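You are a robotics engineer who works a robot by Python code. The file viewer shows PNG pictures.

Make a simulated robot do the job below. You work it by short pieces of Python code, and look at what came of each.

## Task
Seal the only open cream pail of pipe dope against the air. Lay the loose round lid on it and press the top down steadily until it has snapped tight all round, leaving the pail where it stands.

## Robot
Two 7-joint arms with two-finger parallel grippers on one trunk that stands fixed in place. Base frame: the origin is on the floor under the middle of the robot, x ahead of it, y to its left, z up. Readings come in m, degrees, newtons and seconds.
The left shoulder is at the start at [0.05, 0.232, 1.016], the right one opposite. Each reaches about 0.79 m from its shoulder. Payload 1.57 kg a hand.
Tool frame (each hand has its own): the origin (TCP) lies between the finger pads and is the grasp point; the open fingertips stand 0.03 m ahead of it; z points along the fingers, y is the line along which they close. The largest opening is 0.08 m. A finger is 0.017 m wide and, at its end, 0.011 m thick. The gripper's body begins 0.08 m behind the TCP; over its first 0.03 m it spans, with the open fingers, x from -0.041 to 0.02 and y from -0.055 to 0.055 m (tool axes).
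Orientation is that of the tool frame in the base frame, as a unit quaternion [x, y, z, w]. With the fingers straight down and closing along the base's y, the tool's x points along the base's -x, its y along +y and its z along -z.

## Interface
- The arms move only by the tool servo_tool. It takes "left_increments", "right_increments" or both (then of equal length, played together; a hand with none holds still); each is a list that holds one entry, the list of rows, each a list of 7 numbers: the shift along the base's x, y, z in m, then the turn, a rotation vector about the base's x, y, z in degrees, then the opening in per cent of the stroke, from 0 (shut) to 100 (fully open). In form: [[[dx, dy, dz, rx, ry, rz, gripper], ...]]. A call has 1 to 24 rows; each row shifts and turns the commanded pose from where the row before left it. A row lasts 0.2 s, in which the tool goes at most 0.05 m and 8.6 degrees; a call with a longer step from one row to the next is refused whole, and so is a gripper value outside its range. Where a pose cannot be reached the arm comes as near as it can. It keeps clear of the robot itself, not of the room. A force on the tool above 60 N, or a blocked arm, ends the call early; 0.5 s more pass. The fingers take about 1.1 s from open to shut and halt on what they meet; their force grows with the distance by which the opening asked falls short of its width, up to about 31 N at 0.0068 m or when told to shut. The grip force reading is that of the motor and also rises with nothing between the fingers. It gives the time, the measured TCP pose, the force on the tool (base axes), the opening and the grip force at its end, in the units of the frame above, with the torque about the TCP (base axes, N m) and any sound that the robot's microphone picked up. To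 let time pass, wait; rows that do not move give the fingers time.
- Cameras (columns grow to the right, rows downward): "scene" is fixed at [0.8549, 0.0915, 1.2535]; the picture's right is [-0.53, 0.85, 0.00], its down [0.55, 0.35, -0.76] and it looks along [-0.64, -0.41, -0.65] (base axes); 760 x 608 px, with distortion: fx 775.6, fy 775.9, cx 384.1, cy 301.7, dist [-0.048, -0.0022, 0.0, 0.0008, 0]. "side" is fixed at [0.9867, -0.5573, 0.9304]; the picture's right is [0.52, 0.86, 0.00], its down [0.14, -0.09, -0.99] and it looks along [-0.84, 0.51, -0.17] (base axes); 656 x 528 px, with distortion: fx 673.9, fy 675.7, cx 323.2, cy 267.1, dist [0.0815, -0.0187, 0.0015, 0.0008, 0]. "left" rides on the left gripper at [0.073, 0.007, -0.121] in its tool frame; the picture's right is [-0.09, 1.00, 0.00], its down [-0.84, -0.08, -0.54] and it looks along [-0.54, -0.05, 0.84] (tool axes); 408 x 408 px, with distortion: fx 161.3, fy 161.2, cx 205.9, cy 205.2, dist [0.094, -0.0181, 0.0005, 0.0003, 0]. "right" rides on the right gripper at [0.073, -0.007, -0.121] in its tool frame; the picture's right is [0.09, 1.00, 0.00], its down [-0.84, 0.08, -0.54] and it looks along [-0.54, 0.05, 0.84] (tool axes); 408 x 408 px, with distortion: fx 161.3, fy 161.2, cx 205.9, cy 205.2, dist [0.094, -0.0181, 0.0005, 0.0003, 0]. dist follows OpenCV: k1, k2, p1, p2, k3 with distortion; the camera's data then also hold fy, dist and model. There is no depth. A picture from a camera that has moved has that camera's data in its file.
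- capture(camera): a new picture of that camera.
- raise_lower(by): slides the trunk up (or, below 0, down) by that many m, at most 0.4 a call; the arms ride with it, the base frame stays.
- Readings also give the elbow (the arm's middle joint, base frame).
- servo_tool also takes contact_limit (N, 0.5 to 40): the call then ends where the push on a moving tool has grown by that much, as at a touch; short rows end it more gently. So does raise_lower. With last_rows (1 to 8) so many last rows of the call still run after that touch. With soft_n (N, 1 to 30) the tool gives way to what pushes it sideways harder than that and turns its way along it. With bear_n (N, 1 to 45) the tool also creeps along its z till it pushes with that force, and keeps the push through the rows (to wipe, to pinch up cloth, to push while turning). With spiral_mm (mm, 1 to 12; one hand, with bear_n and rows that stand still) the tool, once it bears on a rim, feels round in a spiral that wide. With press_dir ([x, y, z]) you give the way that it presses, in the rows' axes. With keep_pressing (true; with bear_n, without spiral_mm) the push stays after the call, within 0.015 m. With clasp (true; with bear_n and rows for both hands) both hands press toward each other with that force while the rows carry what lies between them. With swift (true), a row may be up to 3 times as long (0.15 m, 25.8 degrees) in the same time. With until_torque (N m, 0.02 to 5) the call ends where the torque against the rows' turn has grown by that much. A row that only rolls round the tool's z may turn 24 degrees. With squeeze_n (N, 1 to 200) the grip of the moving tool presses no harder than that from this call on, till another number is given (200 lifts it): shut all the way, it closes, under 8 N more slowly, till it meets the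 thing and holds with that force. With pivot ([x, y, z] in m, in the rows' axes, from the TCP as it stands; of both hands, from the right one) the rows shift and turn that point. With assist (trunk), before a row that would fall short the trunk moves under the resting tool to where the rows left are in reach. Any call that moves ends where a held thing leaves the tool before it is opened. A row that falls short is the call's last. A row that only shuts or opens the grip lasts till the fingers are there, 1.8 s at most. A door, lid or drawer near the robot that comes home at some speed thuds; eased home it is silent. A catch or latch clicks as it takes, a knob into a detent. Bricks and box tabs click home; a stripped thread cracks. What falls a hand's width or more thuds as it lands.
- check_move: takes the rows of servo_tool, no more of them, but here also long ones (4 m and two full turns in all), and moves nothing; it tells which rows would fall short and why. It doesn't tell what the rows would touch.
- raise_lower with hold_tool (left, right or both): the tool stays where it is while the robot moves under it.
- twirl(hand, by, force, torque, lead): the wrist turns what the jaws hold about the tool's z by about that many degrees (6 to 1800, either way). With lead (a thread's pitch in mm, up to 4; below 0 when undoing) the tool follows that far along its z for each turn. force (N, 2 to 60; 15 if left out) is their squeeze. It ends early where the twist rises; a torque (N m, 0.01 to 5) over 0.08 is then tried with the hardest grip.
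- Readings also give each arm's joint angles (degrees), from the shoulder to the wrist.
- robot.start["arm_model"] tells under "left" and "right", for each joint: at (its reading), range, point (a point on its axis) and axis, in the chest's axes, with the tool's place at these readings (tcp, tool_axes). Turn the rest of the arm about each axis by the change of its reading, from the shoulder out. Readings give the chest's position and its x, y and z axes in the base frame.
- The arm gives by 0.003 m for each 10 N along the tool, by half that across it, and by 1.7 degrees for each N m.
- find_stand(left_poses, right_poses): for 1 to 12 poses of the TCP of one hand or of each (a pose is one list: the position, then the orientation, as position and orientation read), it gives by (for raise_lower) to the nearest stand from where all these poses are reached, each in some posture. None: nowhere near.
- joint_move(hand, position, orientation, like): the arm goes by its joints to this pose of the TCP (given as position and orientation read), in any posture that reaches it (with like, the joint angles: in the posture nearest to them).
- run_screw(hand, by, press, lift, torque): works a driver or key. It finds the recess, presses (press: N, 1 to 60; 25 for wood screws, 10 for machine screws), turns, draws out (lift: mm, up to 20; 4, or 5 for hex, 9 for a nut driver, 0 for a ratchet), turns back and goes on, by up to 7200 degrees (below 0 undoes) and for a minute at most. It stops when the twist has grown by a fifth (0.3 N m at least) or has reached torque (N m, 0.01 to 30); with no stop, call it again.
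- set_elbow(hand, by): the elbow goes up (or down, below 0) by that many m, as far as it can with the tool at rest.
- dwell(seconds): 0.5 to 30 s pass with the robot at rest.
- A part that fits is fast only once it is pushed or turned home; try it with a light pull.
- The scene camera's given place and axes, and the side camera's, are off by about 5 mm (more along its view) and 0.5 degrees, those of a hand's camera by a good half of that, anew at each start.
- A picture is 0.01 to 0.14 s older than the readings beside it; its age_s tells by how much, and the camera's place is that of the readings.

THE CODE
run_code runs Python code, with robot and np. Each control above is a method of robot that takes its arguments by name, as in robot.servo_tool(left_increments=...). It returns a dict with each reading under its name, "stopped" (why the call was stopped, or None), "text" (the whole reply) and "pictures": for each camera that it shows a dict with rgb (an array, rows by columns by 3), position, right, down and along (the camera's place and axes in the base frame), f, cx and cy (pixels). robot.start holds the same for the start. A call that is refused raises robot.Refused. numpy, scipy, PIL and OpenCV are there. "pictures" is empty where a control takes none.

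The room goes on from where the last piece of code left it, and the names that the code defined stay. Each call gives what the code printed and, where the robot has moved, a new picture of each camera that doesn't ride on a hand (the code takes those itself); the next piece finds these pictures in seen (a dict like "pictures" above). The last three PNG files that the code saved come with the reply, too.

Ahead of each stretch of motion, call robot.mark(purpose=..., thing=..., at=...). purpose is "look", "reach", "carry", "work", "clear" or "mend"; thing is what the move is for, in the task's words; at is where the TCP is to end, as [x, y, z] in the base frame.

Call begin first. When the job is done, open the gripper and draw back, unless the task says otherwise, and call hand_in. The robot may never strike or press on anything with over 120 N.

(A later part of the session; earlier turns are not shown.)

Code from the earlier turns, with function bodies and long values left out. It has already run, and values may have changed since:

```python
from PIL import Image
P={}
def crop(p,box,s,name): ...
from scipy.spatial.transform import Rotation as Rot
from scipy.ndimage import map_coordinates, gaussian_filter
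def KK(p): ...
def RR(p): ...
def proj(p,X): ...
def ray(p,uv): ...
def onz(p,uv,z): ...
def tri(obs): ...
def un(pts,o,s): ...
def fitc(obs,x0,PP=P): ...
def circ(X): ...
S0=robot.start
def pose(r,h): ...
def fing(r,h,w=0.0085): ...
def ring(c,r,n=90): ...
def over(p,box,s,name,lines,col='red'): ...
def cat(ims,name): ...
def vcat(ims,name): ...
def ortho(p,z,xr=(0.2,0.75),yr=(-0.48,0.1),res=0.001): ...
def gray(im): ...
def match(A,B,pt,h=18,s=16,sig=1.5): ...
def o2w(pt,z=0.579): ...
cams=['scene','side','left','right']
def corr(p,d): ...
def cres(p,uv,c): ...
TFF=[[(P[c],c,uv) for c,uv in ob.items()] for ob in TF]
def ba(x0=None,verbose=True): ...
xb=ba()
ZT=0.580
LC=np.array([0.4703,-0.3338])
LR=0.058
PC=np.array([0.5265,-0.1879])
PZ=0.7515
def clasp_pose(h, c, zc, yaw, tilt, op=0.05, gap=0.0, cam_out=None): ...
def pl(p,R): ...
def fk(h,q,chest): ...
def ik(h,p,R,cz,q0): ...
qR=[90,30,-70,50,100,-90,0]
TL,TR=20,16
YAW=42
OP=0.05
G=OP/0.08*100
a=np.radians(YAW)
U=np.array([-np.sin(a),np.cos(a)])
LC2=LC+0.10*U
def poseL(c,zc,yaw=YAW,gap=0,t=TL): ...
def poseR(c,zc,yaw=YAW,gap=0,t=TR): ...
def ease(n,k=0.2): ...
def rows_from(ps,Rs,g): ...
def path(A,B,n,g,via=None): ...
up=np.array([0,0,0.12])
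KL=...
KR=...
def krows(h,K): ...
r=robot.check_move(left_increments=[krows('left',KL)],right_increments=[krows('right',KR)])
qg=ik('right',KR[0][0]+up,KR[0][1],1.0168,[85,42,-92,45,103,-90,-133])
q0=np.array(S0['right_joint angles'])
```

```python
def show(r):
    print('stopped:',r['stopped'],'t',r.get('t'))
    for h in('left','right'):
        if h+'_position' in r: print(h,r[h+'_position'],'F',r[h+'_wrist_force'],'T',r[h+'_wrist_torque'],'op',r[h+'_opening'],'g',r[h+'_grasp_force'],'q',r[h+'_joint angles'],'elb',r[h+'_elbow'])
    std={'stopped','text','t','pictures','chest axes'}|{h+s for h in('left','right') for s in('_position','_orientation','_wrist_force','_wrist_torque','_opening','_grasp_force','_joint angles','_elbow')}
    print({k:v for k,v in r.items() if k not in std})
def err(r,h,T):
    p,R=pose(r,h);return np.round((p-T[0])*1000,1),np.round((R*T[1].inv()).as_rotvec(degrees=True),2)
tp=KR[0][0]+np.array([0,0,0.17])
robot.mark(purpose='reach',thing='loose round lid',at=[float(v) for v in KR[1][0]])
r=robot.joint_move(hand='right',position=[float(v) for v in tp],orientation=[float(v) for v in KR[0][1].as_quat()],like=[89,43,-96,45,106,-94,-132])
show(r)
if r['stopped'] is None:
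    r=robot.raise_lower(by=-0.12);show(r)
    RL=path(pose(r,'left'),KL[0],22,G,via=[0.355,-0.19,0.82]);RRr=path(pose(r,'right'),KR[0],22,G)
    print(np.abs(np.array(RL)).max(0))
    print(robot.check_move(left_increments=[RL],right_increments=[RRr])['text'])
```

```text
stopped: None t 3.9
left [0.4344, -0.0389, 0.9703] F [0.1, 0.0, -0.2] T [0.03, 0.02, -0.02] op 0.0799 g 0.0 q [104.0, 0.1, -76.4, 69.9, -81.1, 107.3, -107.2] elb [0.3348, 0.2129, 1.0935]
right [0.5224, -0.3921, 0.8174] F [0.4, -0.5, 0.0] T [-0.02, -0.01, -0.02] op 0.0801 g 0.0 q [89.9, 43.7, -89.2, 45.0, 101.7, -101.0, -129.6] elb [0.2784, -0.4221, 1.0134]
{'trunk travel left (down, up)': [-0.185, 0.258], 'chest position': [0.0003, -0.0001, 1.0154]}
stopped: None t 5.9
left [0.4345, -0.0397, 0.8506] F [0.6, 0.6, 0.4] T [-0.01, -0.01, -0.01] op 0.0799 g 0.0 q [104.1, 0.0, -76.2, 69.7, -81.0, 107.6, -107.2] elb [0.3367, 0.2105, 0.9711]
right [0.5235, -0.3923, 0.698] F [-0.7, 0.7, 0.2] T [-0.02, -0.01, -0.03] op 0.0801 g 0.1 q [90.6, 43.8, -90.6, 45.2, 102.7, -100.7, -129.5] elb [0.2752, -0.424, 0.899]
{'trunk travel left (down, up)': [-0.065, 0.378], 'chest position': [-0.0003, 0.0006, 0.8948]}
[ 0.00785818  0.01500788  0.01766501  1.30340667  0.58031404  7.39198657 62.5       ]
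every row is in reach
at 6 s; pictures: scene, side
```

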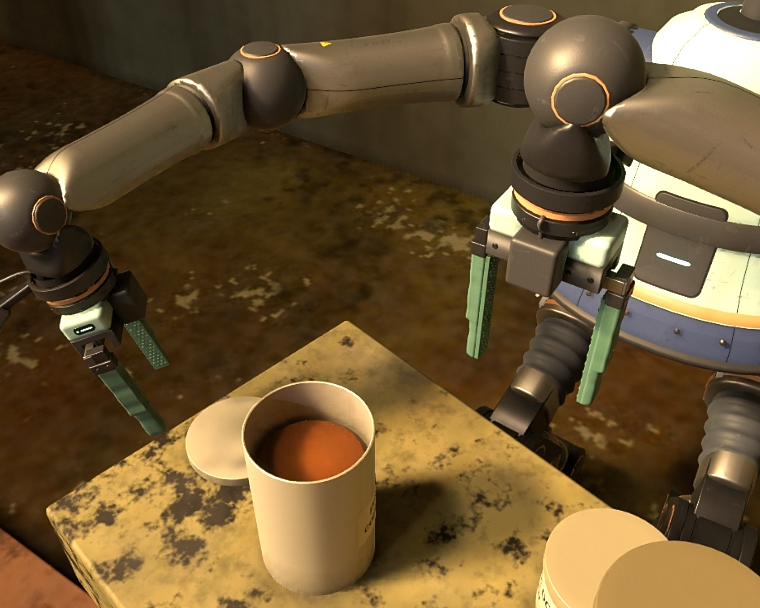

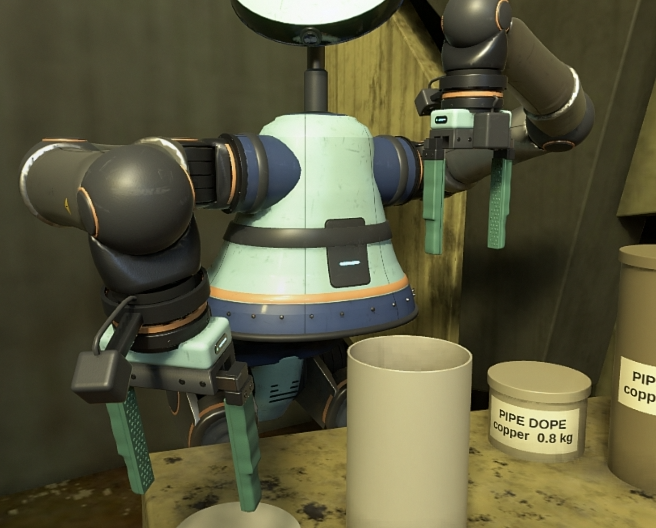

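```python
def snap(cs=cams):
    return {c:robot.capture(camera=c)['pictures'][c] for c in cs}
def cal(PP): return {c:corr(p,xb[6*cams.index(c):6*cams.index(c)+6]) for c,p in PP.items()}
S1=r;P1=snap()
robot.mark(purpose='reach',thing='loose round lid',at=[float(v) for v in KL[1][0]])
r=robot.servo_tool(left_increments=[RL],right_increments=[RRr]);show(r)
print(err(r,'left',KL[0]),err(r,'right',KR[0]))
S2=r;P2=snap();Q=cal(P2)
L=fing(r,'left')+fing(r,'right')+[ring(np.r_[LC,0.5914],LR),ring(np.r_[LC,ZT],LR),ring(np.r_[PC,PZ],0.0552),ring(np.r_[PC,ZT],0.0552)]
over(Q['left'],(0,0,408,408),3,'a.png',L);over(Q['right'],(100,120,340,300),5,'b.png',L);over(Q['scene'],(80,330,520,608),3,'c.png',L)
```

```text
stopped: None t 10.7
left [0.3515, -0.2047, 0.6446] F [-0.4, 0.3, -0.3] T [0.01, 0.02, 0.02] op 0.0502 g 0.0 q [88.9, -16.2, -99.4, 82.3, -106.2, 68.5, 54.9] elb [0.3267, 0.134, 0.8881]
right [0.5238, -0.3922, 0.6441] F [-0.8, 0.4, 0.9] T [0.02, 0.0, -0.01] op 0.0499 g 0.1 q [84.3, 43.2, -89.6, 43.9, 101.8, -95.0, -131.4] elb [0.2771, -0.4212, 0.8731]
{"left joints allow a turn about the tool's z of": [230.0, -130.0], "right joints allow a turn about the tool's z of": [300.0, -40.0], 'trunk travel left (down, up)': [-0.065, 0.378], 'chest position': [-0.0003, 0.0006, 0.8951]}
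(array([-1.6, -1. , -0.7]), array([-0.09,  0.1 , -0.21])) (array([ 1.1, -0.2, -2.4]), array([ 0.13, -0.08, -0.03]))
at 11 s; pictures: scene, side, a.png, b.png, c.png
```

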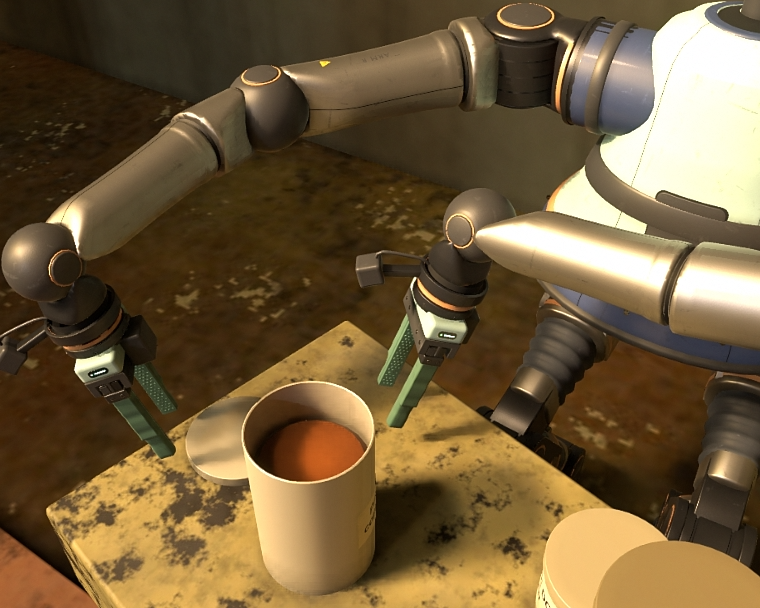

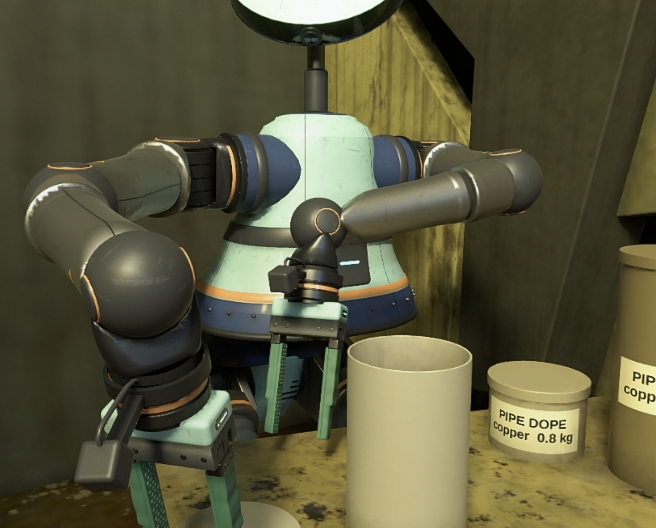

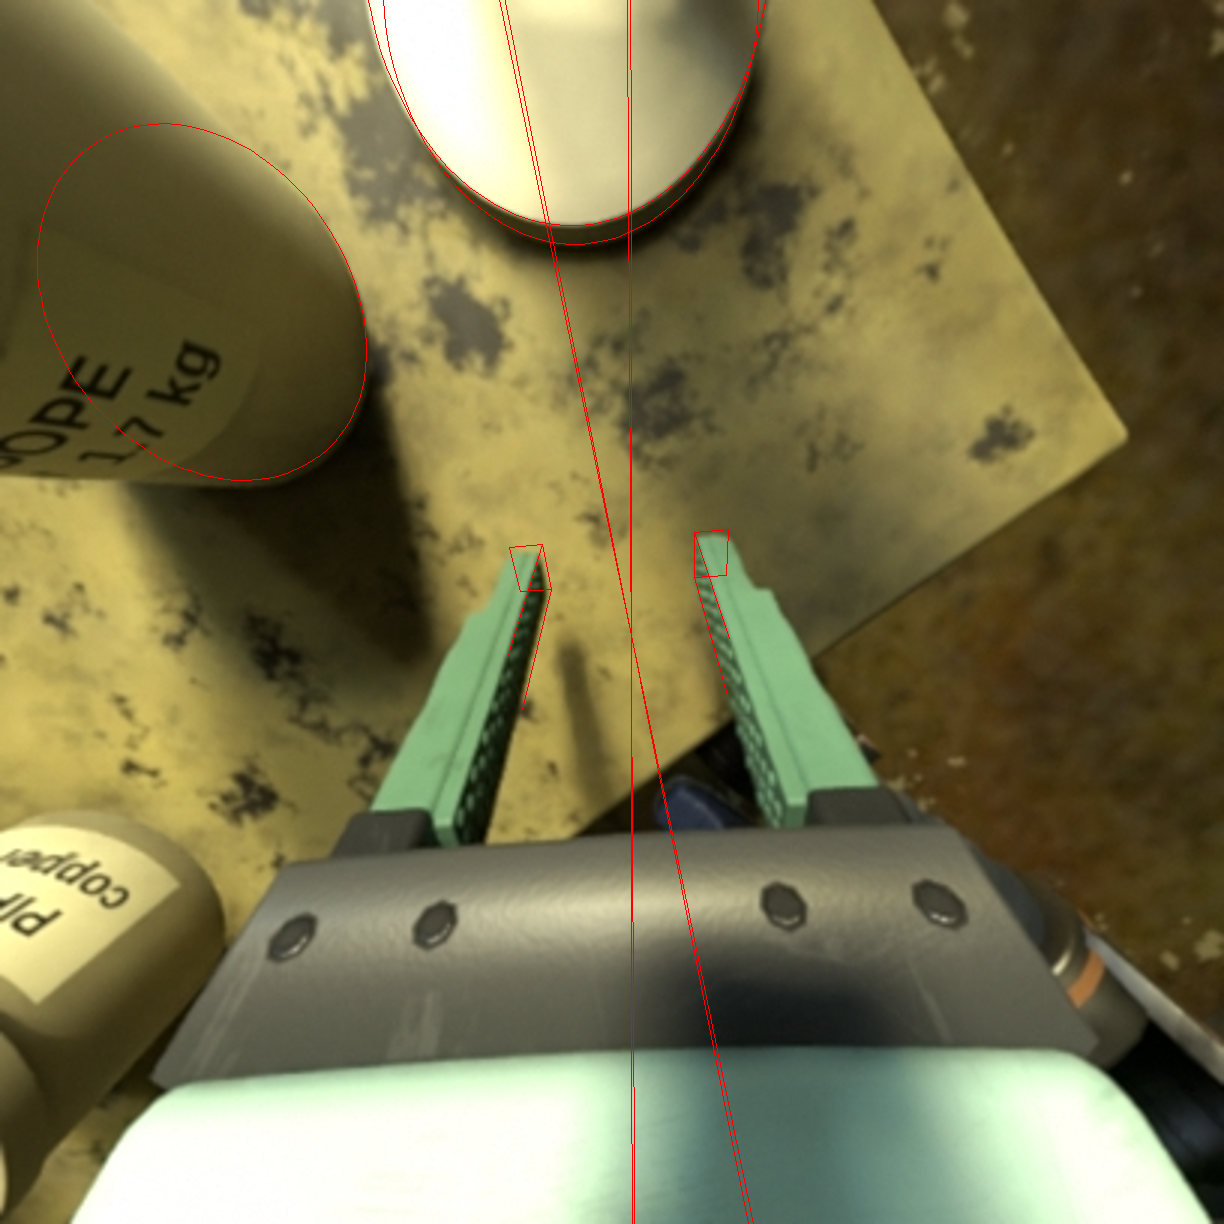

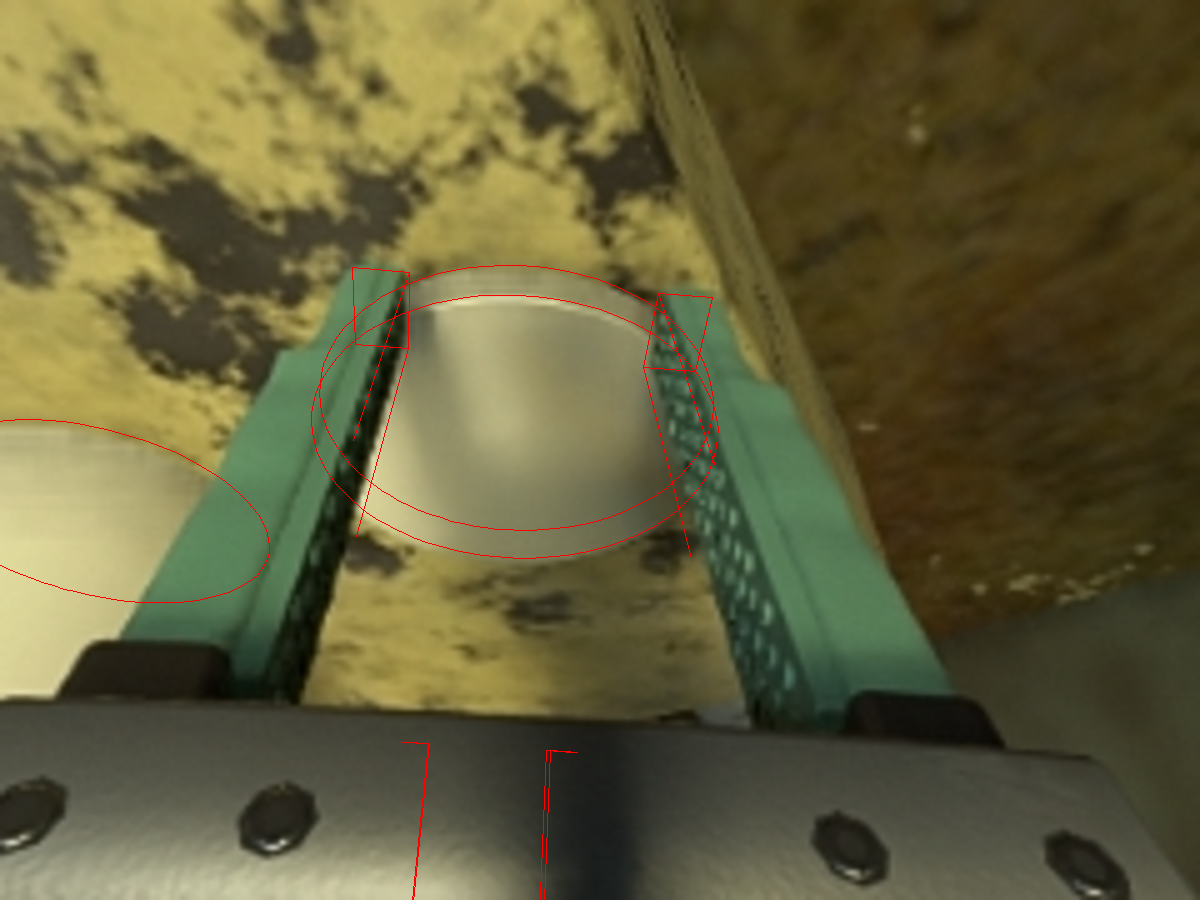

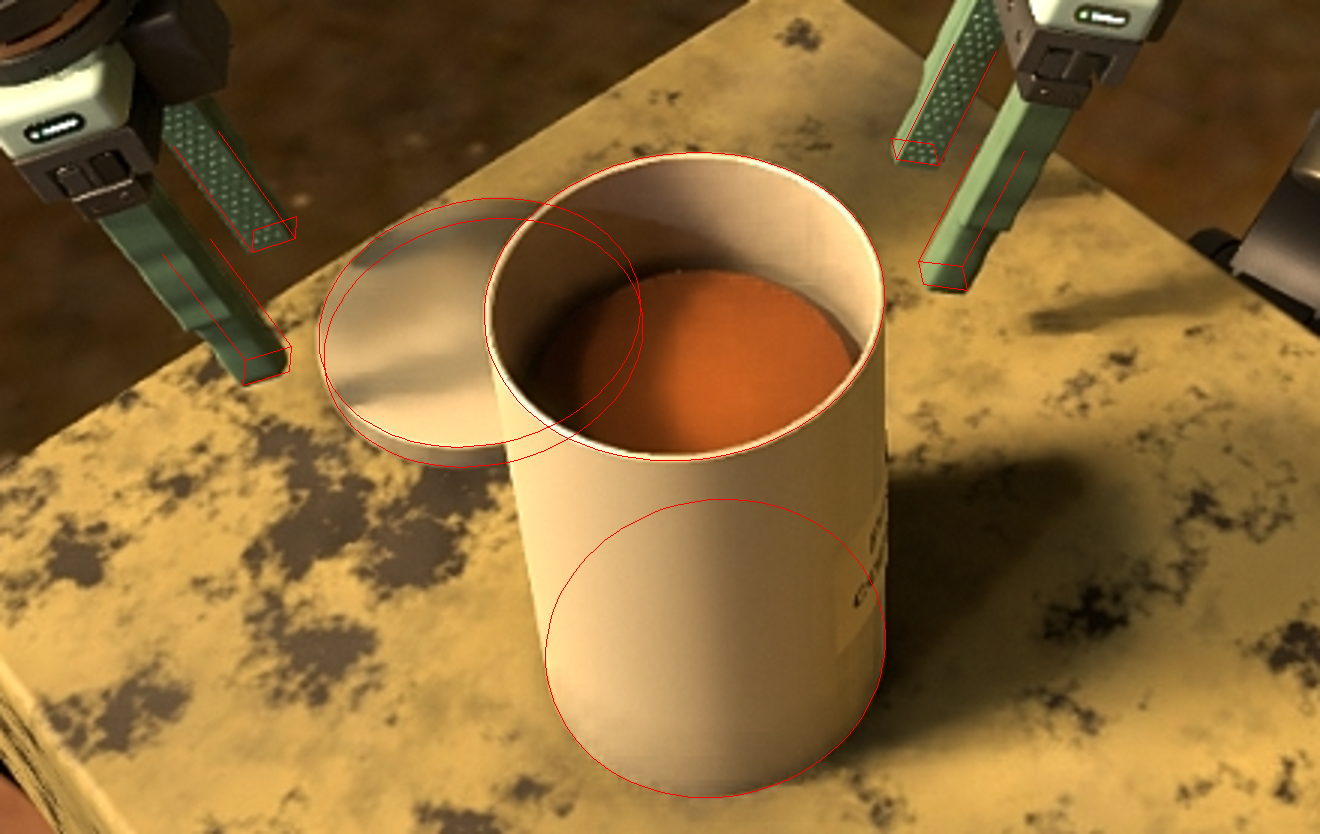

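```python
Q0=cal(P);Q1=cal(P1);Q2=cal(P2)
views={'scene0':(P['scene'],Q0['scene'],'scene'),'side0':(P['side'],Q0['side'],'side'),'left0':(P['left'],Q0['left'],'left'),'right0':(P['right'],Q0['right'],'right'),
'left1':(P1['left'],Q1['left'],'left'),'right1':(P1['right'],Q1['right'],'right'),'left2':(P2['left'],Q2['left'],'left'),'right2':(P2['right'],Q2['right'],'right')}
OO={k:ortho(v[1],0.579) for k,v in views.items()}
Image.fromarray(np.vstack([np.hstack([OO['left1'],OO['right1']]),np.hstack([OO['left2'],OO['right2']])])).save('a.png')
fe=[('left2',(152,78),['scene0','side0','left1']),('left2',(213,183),['side0','right0','left1']),('left2',(235,252),['side0','left0','left1']),('left2',(280,135),['scene0','side0','left1']),('left2',(455,230),['scene0','left1']),('left2',(465,165),['scene0','left1']),
('right2',(180,402),['scene0','right1']),('right2',(145,450),['scene0','right1']),('right2',(85,420),['scene0','right1']),('right2',(150,370),['scene0','right1'])]
for k0,pt,ks in fe:
    ob=[(views[k0][0],views[k0][2],proj(views[k0][1],o2w(pt))[0])];s=''
    for k in ks:
        q,sc=match(OO[k0],OO[k],pt,s=6);s+=f' {k}:{None if q is None else np.round(q-pt,1)} {sc:.2f}'
        if sc>0.88: ob.append((views[k][0],views[k][2],proj(views[k][1],o2w(q))[0]))
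    print(k0,pt,s)
    if len(ob)>1:TFF.append(ob)
xb=ba(xb)
```

```text
left2 (152, 78)  scene0:[0.9 2.7] 0.99 side0:[2.8 0.9] 0.99 left1:[-0.1  3.1] 0.98
left2 (213, 183)  side0:[2.7 0.2] 0.70 right0:[1.7 3. ] 0.77 left1:[0.  1.8] 0.90
left2 (235, 252)  side0:[-0.6 -0.4] 0.95 left0:[-1.5  0.8] 0.98 left1:[-2.6 -0.7] 0.89
left2 (280, 135)  scene0:[-2.3  0.1] 0.65 side0:[-0.4 -1.3] 0.67 left1:[-0.2  1.1] 0.95
left2 (455, 230)  scene0:[-3.9  1.3] 1.00 left1:[-3.7  1. ] 0.99
left2 (465, 165)  scene0:None 0.00 left1:None 0.00
right2 (180, 402)  scene0:[-4.1 -1.1] 1.00 right1:[-0.2  0.2] 1.00
right2 (145, 450)  scene0:[-3.6 -2.2] 0.99 right1:[ 0.  -0.5] 1.00
right2 (85, 420)  scene0:[-2.5 -1.2] 0.99 right1:[ 0.8 -0.1] 1.00
right2 (150, 370)  scene0:[-3.7 -0.6] 1.00 right1:[-0.   0.5] 1.00
{'prior': 0.8, 'tab': 0.51, 'rim': 0.64, 'lid': 0.38, 'fing': 0.44}
[[ 0.0016  0.0003  0.0092  0.002   0.0004 -0.0097]
 [ 0.0025 -0.001   0.0014 -0.0038 -0.0003 -0.0023]
 [ 0.0002 -0.0028  0.0034  0.0021  0.0023 -0.0008]
 [ 0.0004  0.0007  0.004   0.001   0.0009  0.0046]]
[ 0.5805  0.5257 -0.1874  0.7516  0.055   0.4695 -0.3331  0.5917  0.0578  0.0008]
[0.0005 0.0005 0.0004 0.0005 0.0002 0.0006 0.0005 0.0007 0.0003 0.0003]
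at 11 s; pictures: a.png
```

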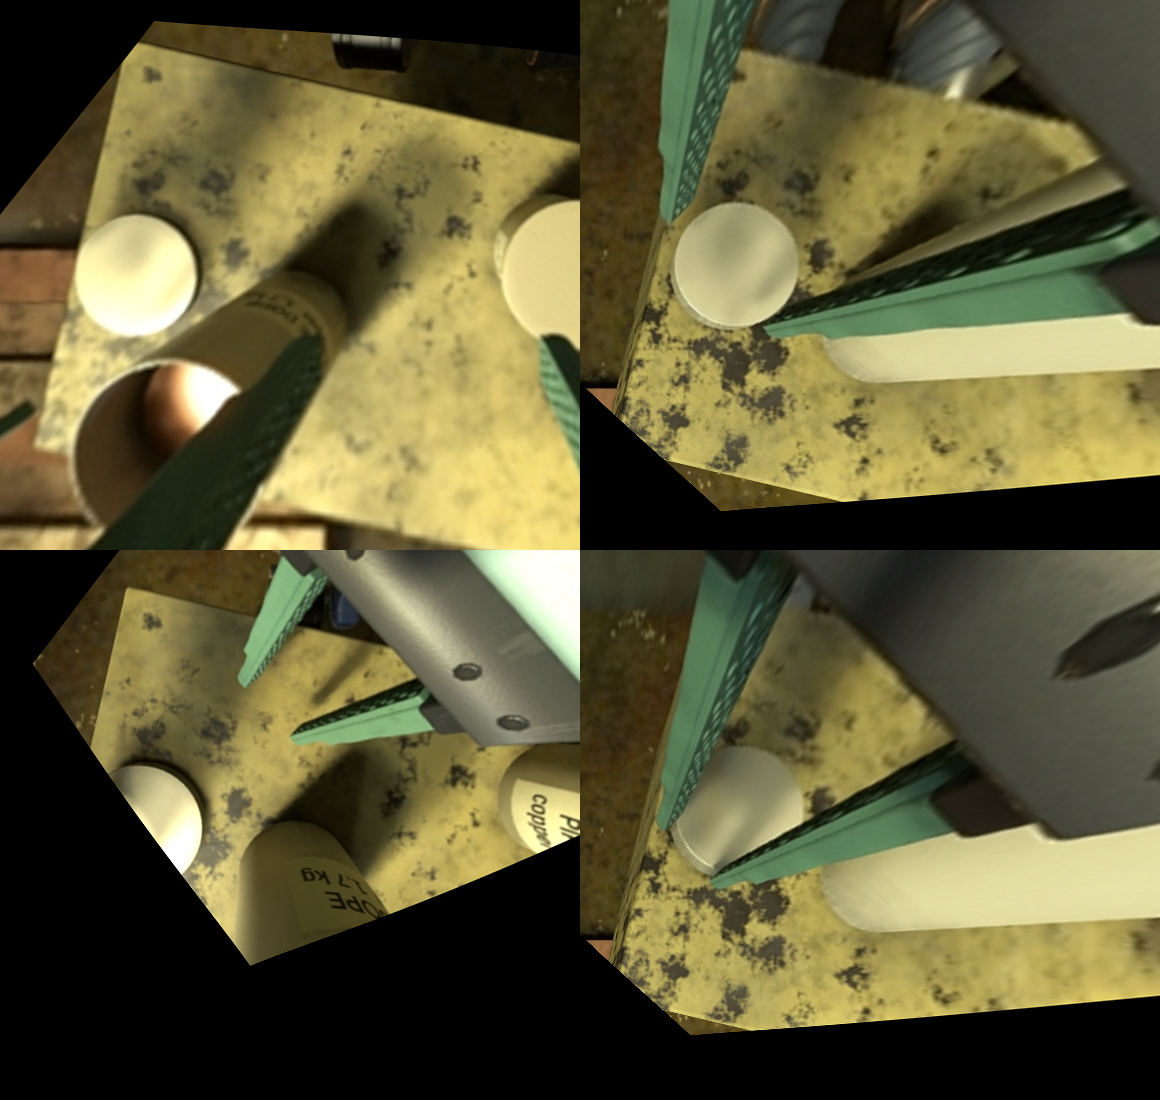

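```python
ZT=0.5805;LC=np.array([0.4695,-0.3331]);PC=np.array([0.5257,-0.1874]);LC2=LC+0.10*U
AL=poseL(LC2,ZT+.0073,gap=.004);AR=poseR(LC,ZT+.0068,gap=.007)
robot.mark(purpose='reach',thing='loose round lid',at=[float(v) for v in AR[0]])
r=robot.servo_tool(left_increments=[path(pose(r,'left'),AL,6,G)],right_increments=[path(pose(r,'right'),AR,6,G)],contact_limit=6);show(r)
print(err(r,'left',AL),err(r,'right',AR))
S3=r;P3=snap();Q=cal(P3)
L=[ring(np.r_[LC,0.5917],LR),ring(np.r_[LC,ZT],LR)]
over(Q['right'],(100,120,340,300),5,'b.png',L+fing(r,'right'));over(Q['scene'],(80,330,520,608),3,'c.png',L+fing(r,'left')+fing(r,'right'))
```

```text
stopped: None t 12.6
left [0.3525, -0.2032, 0.6134] F [0.2, -0.6, 0.4] T [-0.05, -0.01, 0.03] op 0.0502 g 0.1 q [85.8, -16.7, -102.7, 81.0, -109.2, 65.9, 55.9] elb [0.325, 0.1284, 0.8719]
right [0.519, -0.3881, 0.6133] F [-0.3, 0.7, 1.1] T [0.02, 0.0, 0.0] op 0.0499 g 0.0 q [80.7, 43.4, -89.1, 44.9, 101.4, -91.7, -131.3] elb [0.2758, -0.4179, 0.8576]
{"left joints allow a turn about the tool's z of": [230.0, -130.0], "right joints allow a turn about the tool's z of": [300.0, -40.0], 'trunk travel left (down, up)': [-0.065, 0.378], 'chest position': [-0.0003, 0.0006, 0.8951]}
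(array([-0.5,  0.5,  0.3]), array([ 0.04, -0.06,  0.09])) (array([-0.9,  0.9, -0.5]), array([ 0.13, -0.08, -0.03]))
at 13 s; pictures: scene, side, b.png, c.png
```

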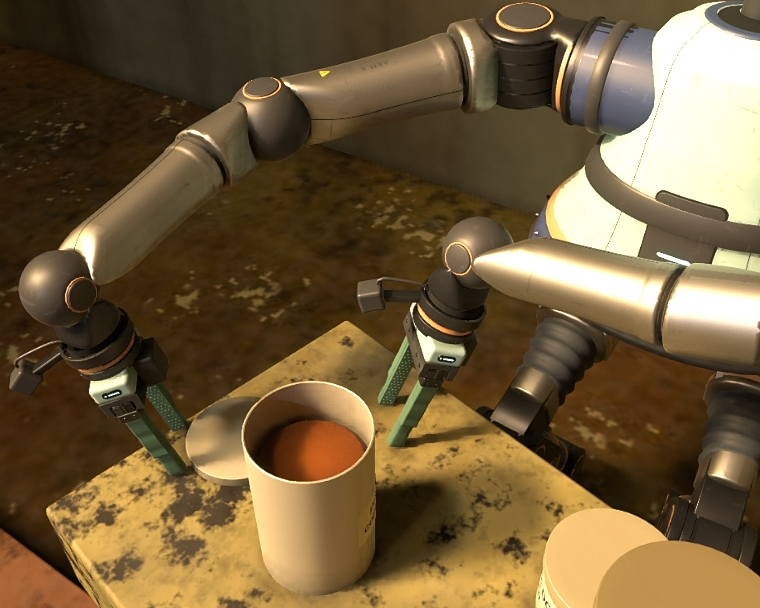

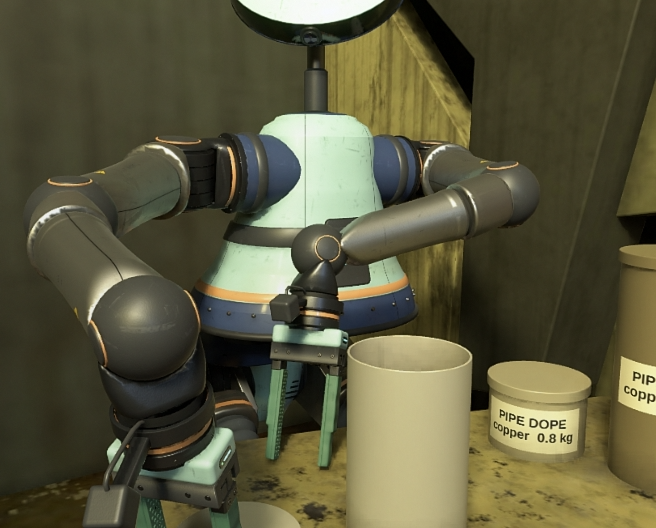

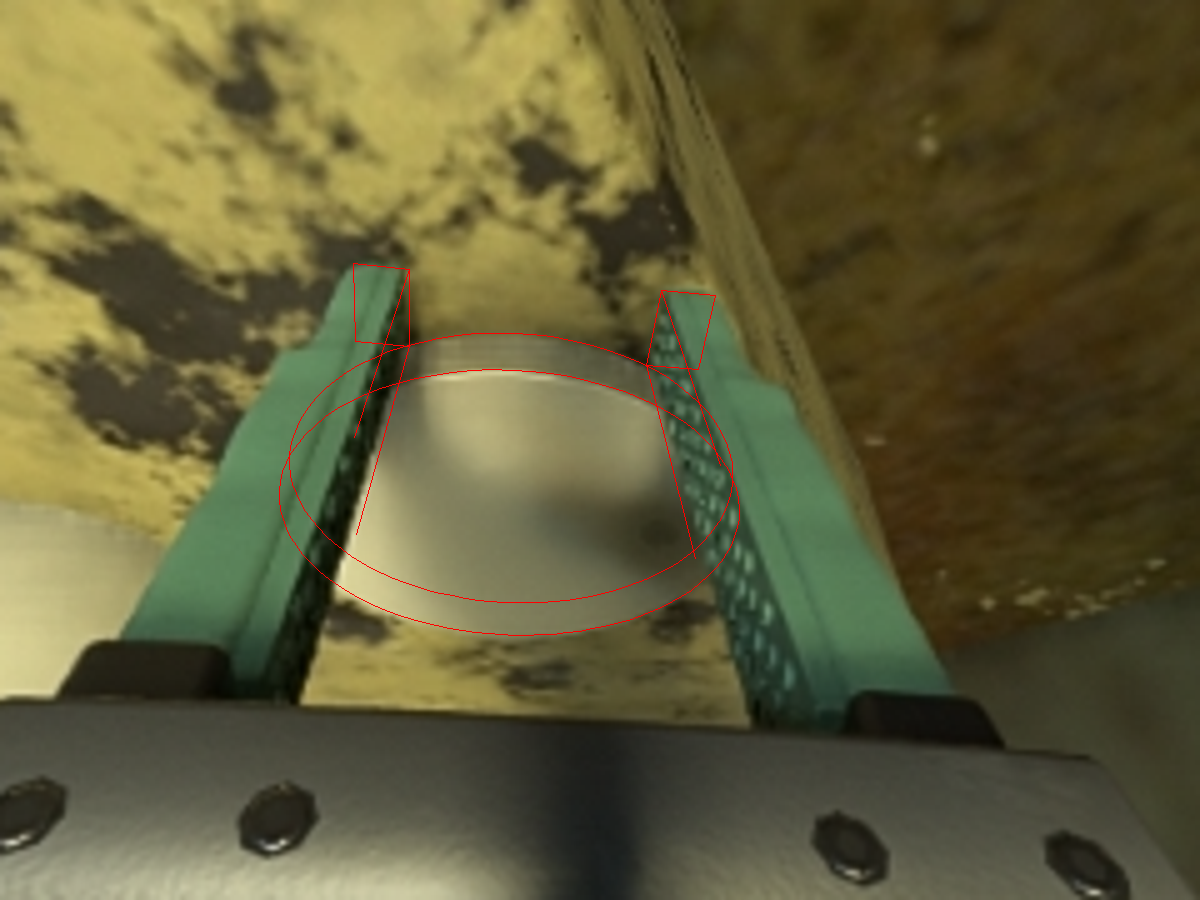

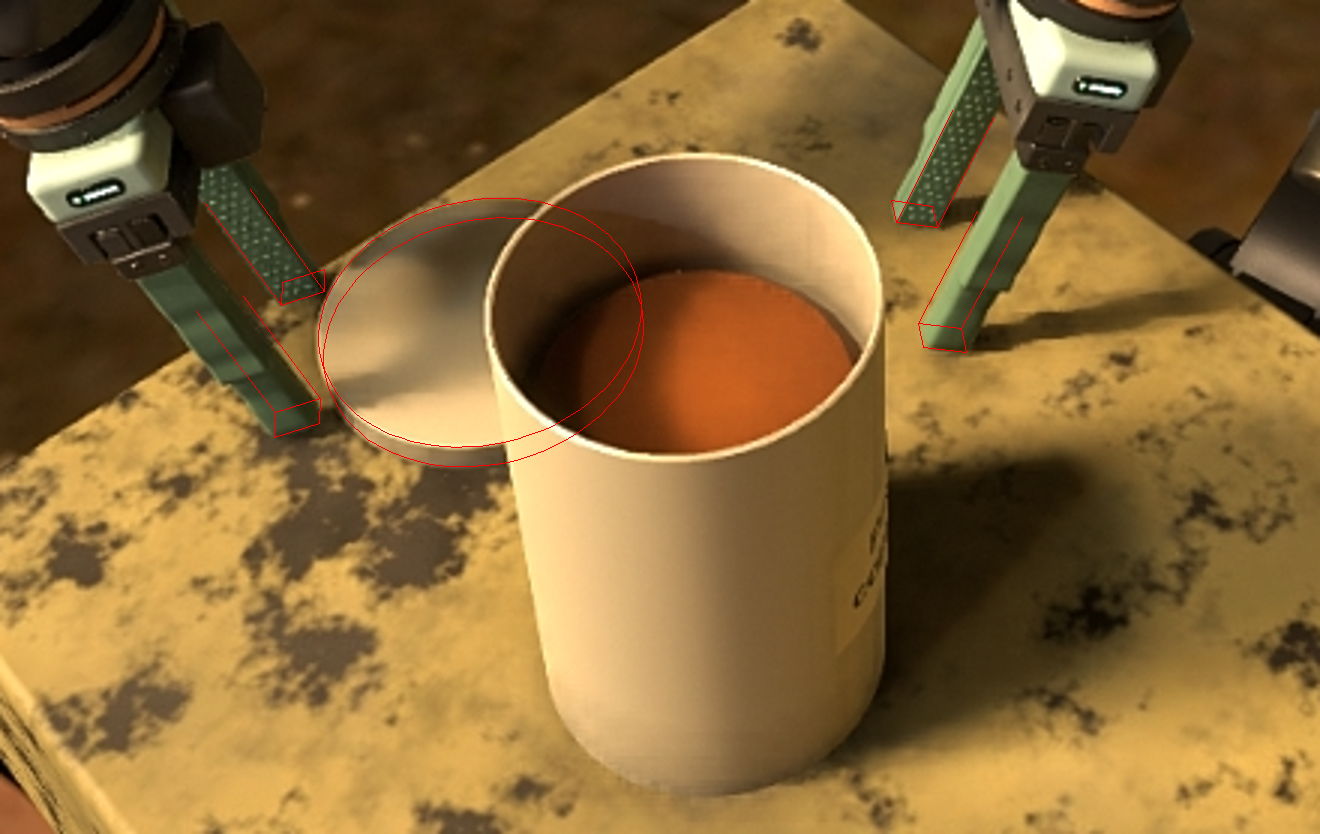

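```python
BR=poseR(LC2+0.002*U,ZT+.0068)
robot.mark(purpose='work',thing='loose round lid',at=[float(v) for v in BR[0]])
r=robot.servo_tool(right_increments=[path(pose(r,'right'),BR,12,G)]);show(r)
print(err(r,'left',AL),err(r,'right',BR))
S4=r;P4=snap();Q=cal(P4)
L=[ring(np.r_[LC2+0.002*U,0.5917],LR)]
over(Q['left'],(100,40,320,240),5,'a.png',L+fing(r,'left')+fing(r,'right'))
over(Q['right'],(100,120,340,300),5,'b.png',L+fing(r,'right'));over(Q['side'],(170,410,380,528),6,'c.png',L+fing(r,'left')+fing(r,'right'))
```

```text
stopped: None t 15.3
left [0.3525, -0.2031, 0.6134] F [-0.5, 1.5, 0.3] T [-0.01, 0.0, 0.04] op 0.0502 g 0.0 q [85.8, -16.7, -102.8, 81.0, -109.2, 65.9, 55.9] elb [0.325, 0.1284, 0.8719]
right [0.447, -0.3095, 0.6158] F [0.6, -0.4, 0.4] T [0.02, 0.0, -0.02] op 0.0499 g 0.0 q [80.1, 56.2, -90.5, 83.6, 100.8, -85.1, -106.1] elb [0.2268, -0.4667, 0.8661]
{"right joints allow a turn about the tool's z of": [280.0, -60.0], 'trunk travel left (down, up)': [-0.065, 0.378], 'chest position': [-0.0009, 0.0006, 0.8967]}
(array([-0.5,  0.6,  0.3]), array([ 0.04, -0.06,  0.09])) (array([ 0.1, -1.5,  2. ]), array([-0.18,  0.06,  0.02]))
at 15 s; pictures: scene, side, a.png, b.png, c.png
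```

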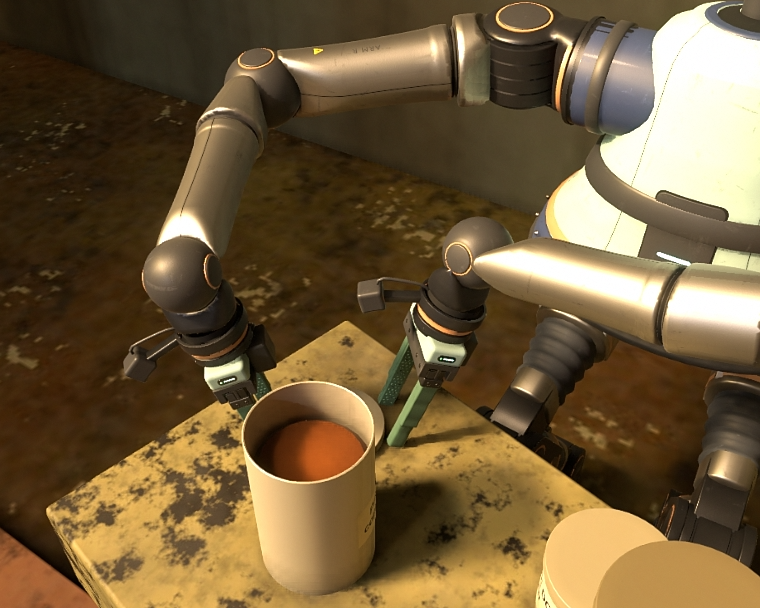

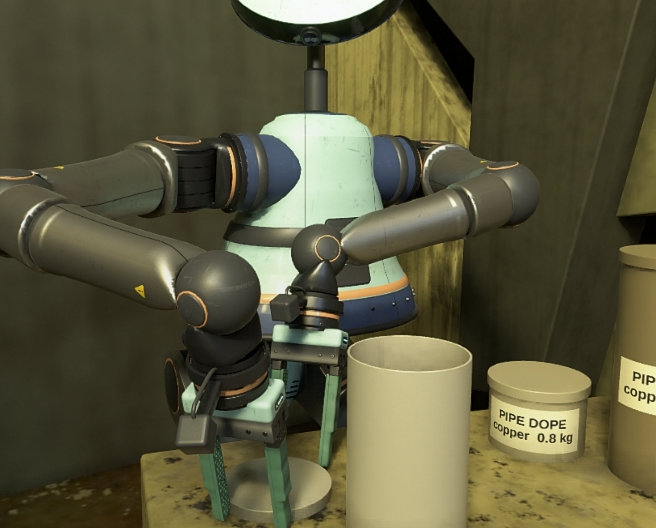

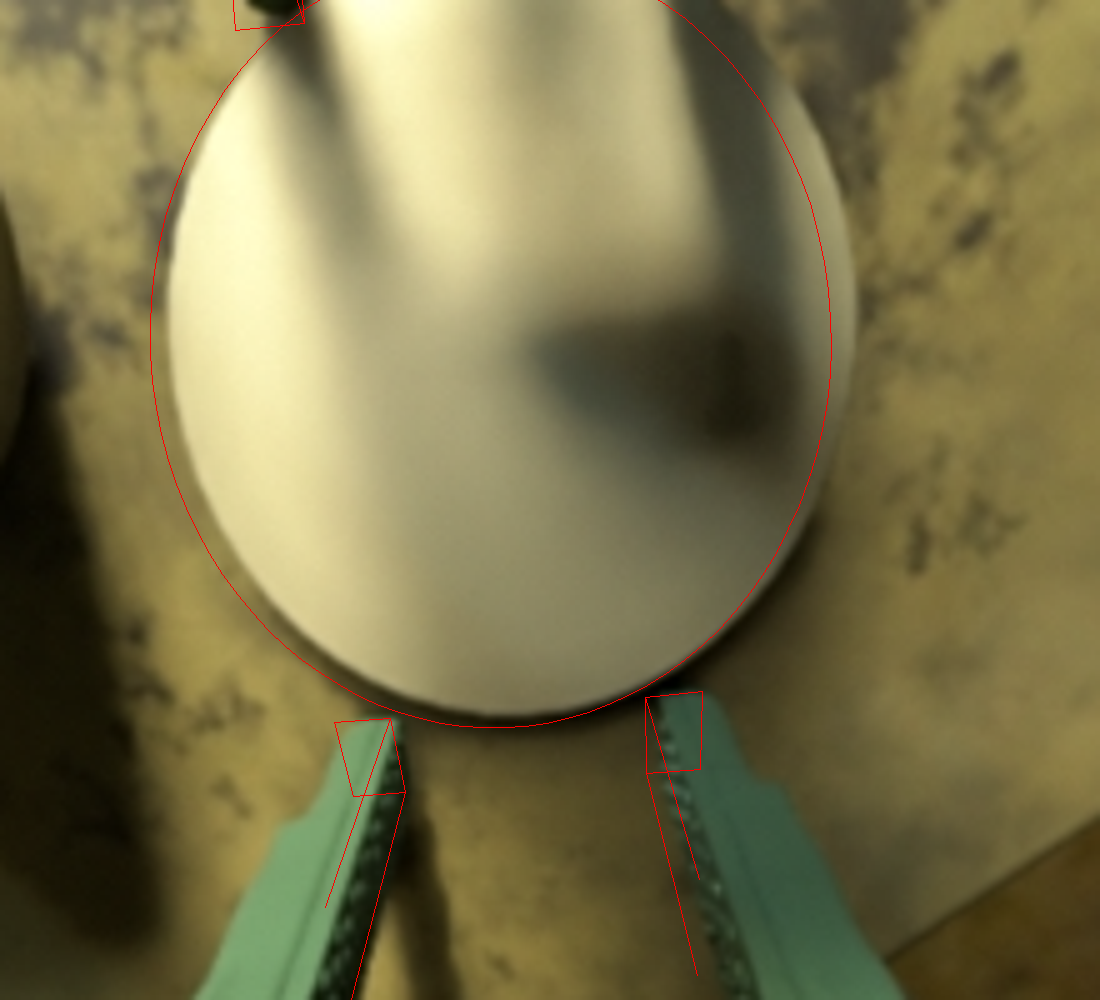

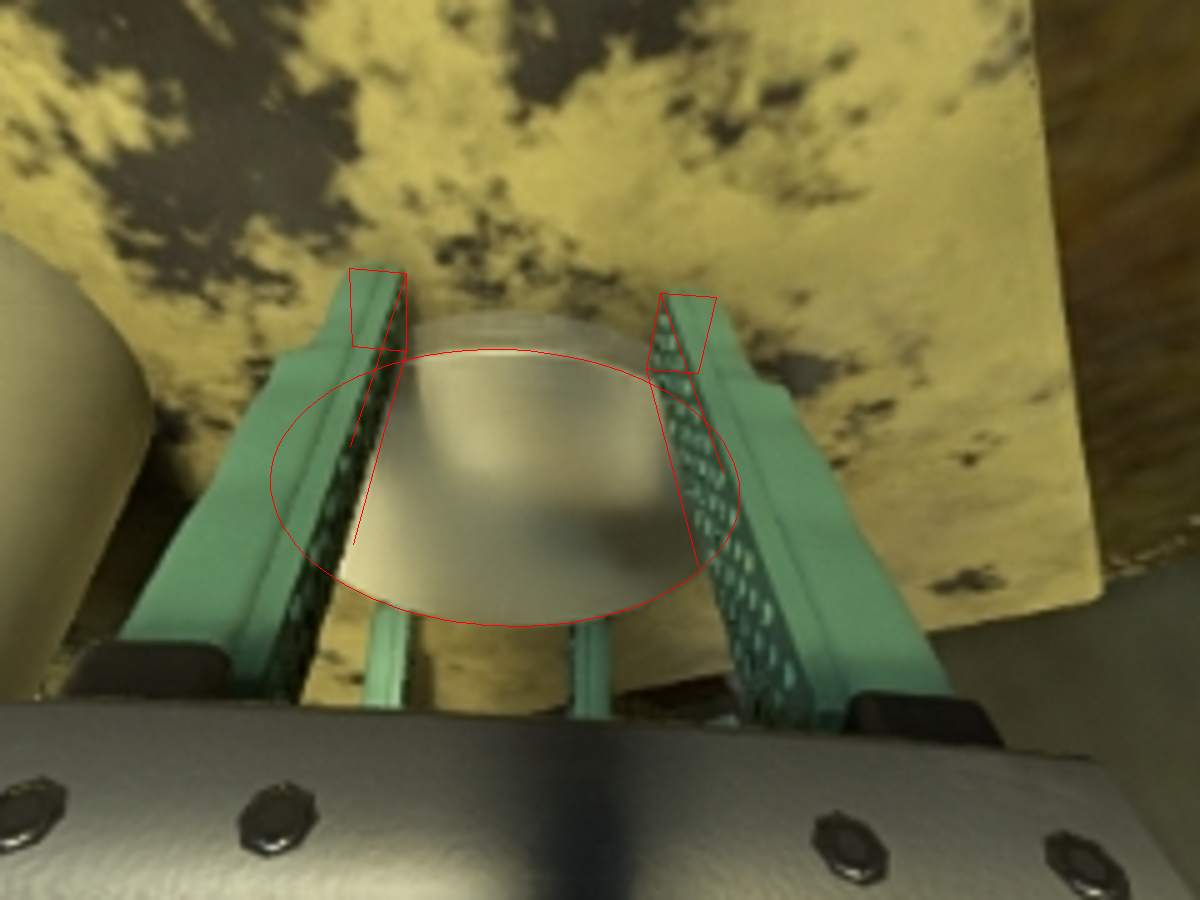

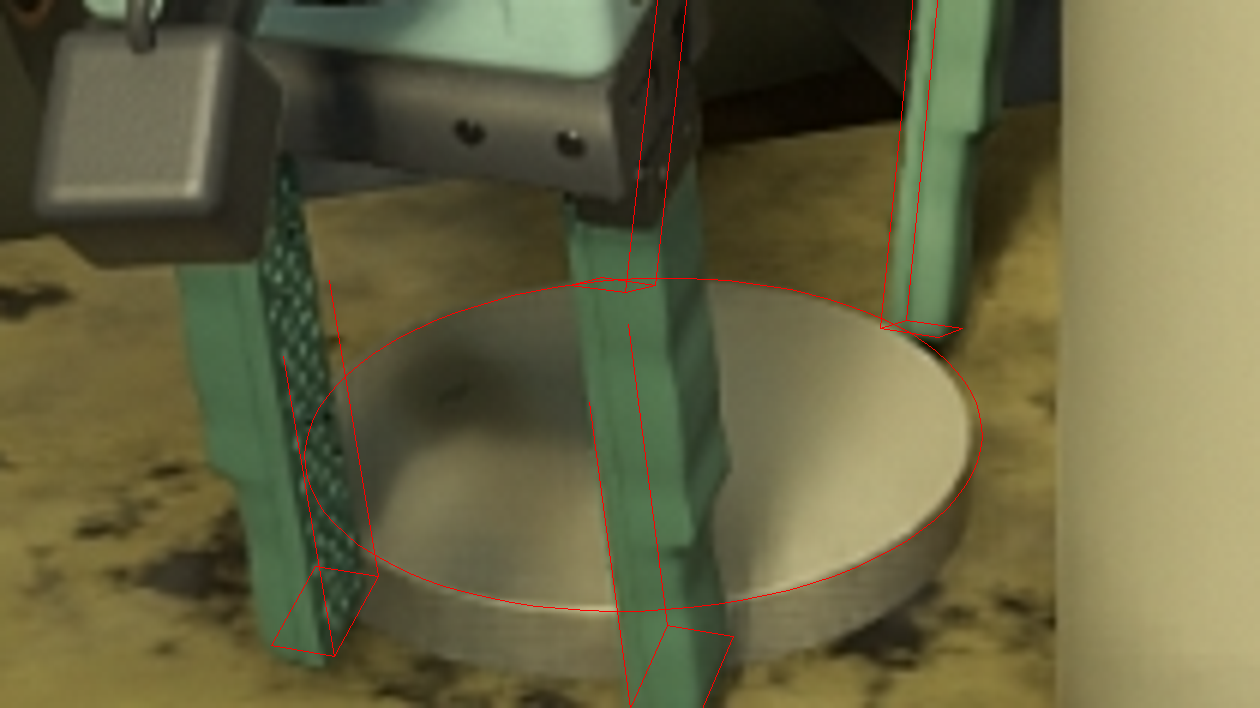

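```python
def edge_pts(p,c,r,ths,w=7,sign=0):
    g=gray(p['rgb']);out=[]
    for th in np.radians(ths):
        d=np.array([np.cos(th),np.sin(th),0]);t=np.array([-d[1],d[0],0])
        a=proj(p,c+r*d)[0];tt=proj(p,c+r*d+1e-3*t)[0]-a;n=np.array([tt[1],-tt[0]]);n/=np.linalg.norm(n)
        if n@(proj(p,c+(r+1e-3)*d)[0]-a)<0:n=-n
        s=np.arange(-w,w+.01,0.1);tt/=np.linalg.norm(tt)
        v=np.mean([map_coordinates(g,[(a[1]+s*n[1]+k*tt[1]),(a[0]+s*n[0]+k*tt[0])],order=3) for k in(-1,0,1)],0)
        dv=np.gradient(gaussian_filter(v,4));i=np.argmax(np.abs(dv) if sign==0 else sign*dv)
        out.append(np.r_[a+s[i]*n,abs(dv[i])*10])
    return np.array(out)
def rcirc(X):
    k=np.ones(len(X),bool)
    for _ in range(6):
        c=circ(X[k]);e=np.abs(np.linalg.norm(X[:,:2]-c[:2],axis=1)-c[2]);k=e<max(2*c[3],0.0004)
    return c,k.sum()
E=edge_pts(Q['left'],np.r_[LC2+0.002*U,0.5912],LR,np.arange(0,360,6),sign=-1);E=E[E[:,2]>5]
c,n=rcirc(onz(Q['left'],E[:,:2],0.5912));print(c,n)
V=np.array([U[1],-U[0]])
tips=onz(Q['left'],un([(396,716),(657,694)],(100,40),5),ZT+0.0076)
print('tips rel lid (along,lateral)',np.round((tips[:,:2]-c[:2])@np.c_[U,V],4),'gaps',np.linalg.norm(tips[:,:2]-c[:2],axis=1)-c[2])
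for h in('left','right'):print(h,(pose(r,h)[0][:2]-LC2)@np.c_[U,V])
print('lid',(c[:2]-LC2)@np.c_[U,V])
crop(P4['left'],(120,0,290,210),6,'a.png')
```

```text
[ 0.4002 -0.2615  0.0582  0.0001] 54
tips rel lid (along,lateral) [[ 0.0567  0.0276]
 [ 0.0566 -0.0237]] gaps [0.00490314 0.00320588]
left [0.07489711 0.00003903]
right [-0.06740634 -0.00092928]
lid [-0.00042008 -0.00359018]
at 15 s; pictures: a.png
```

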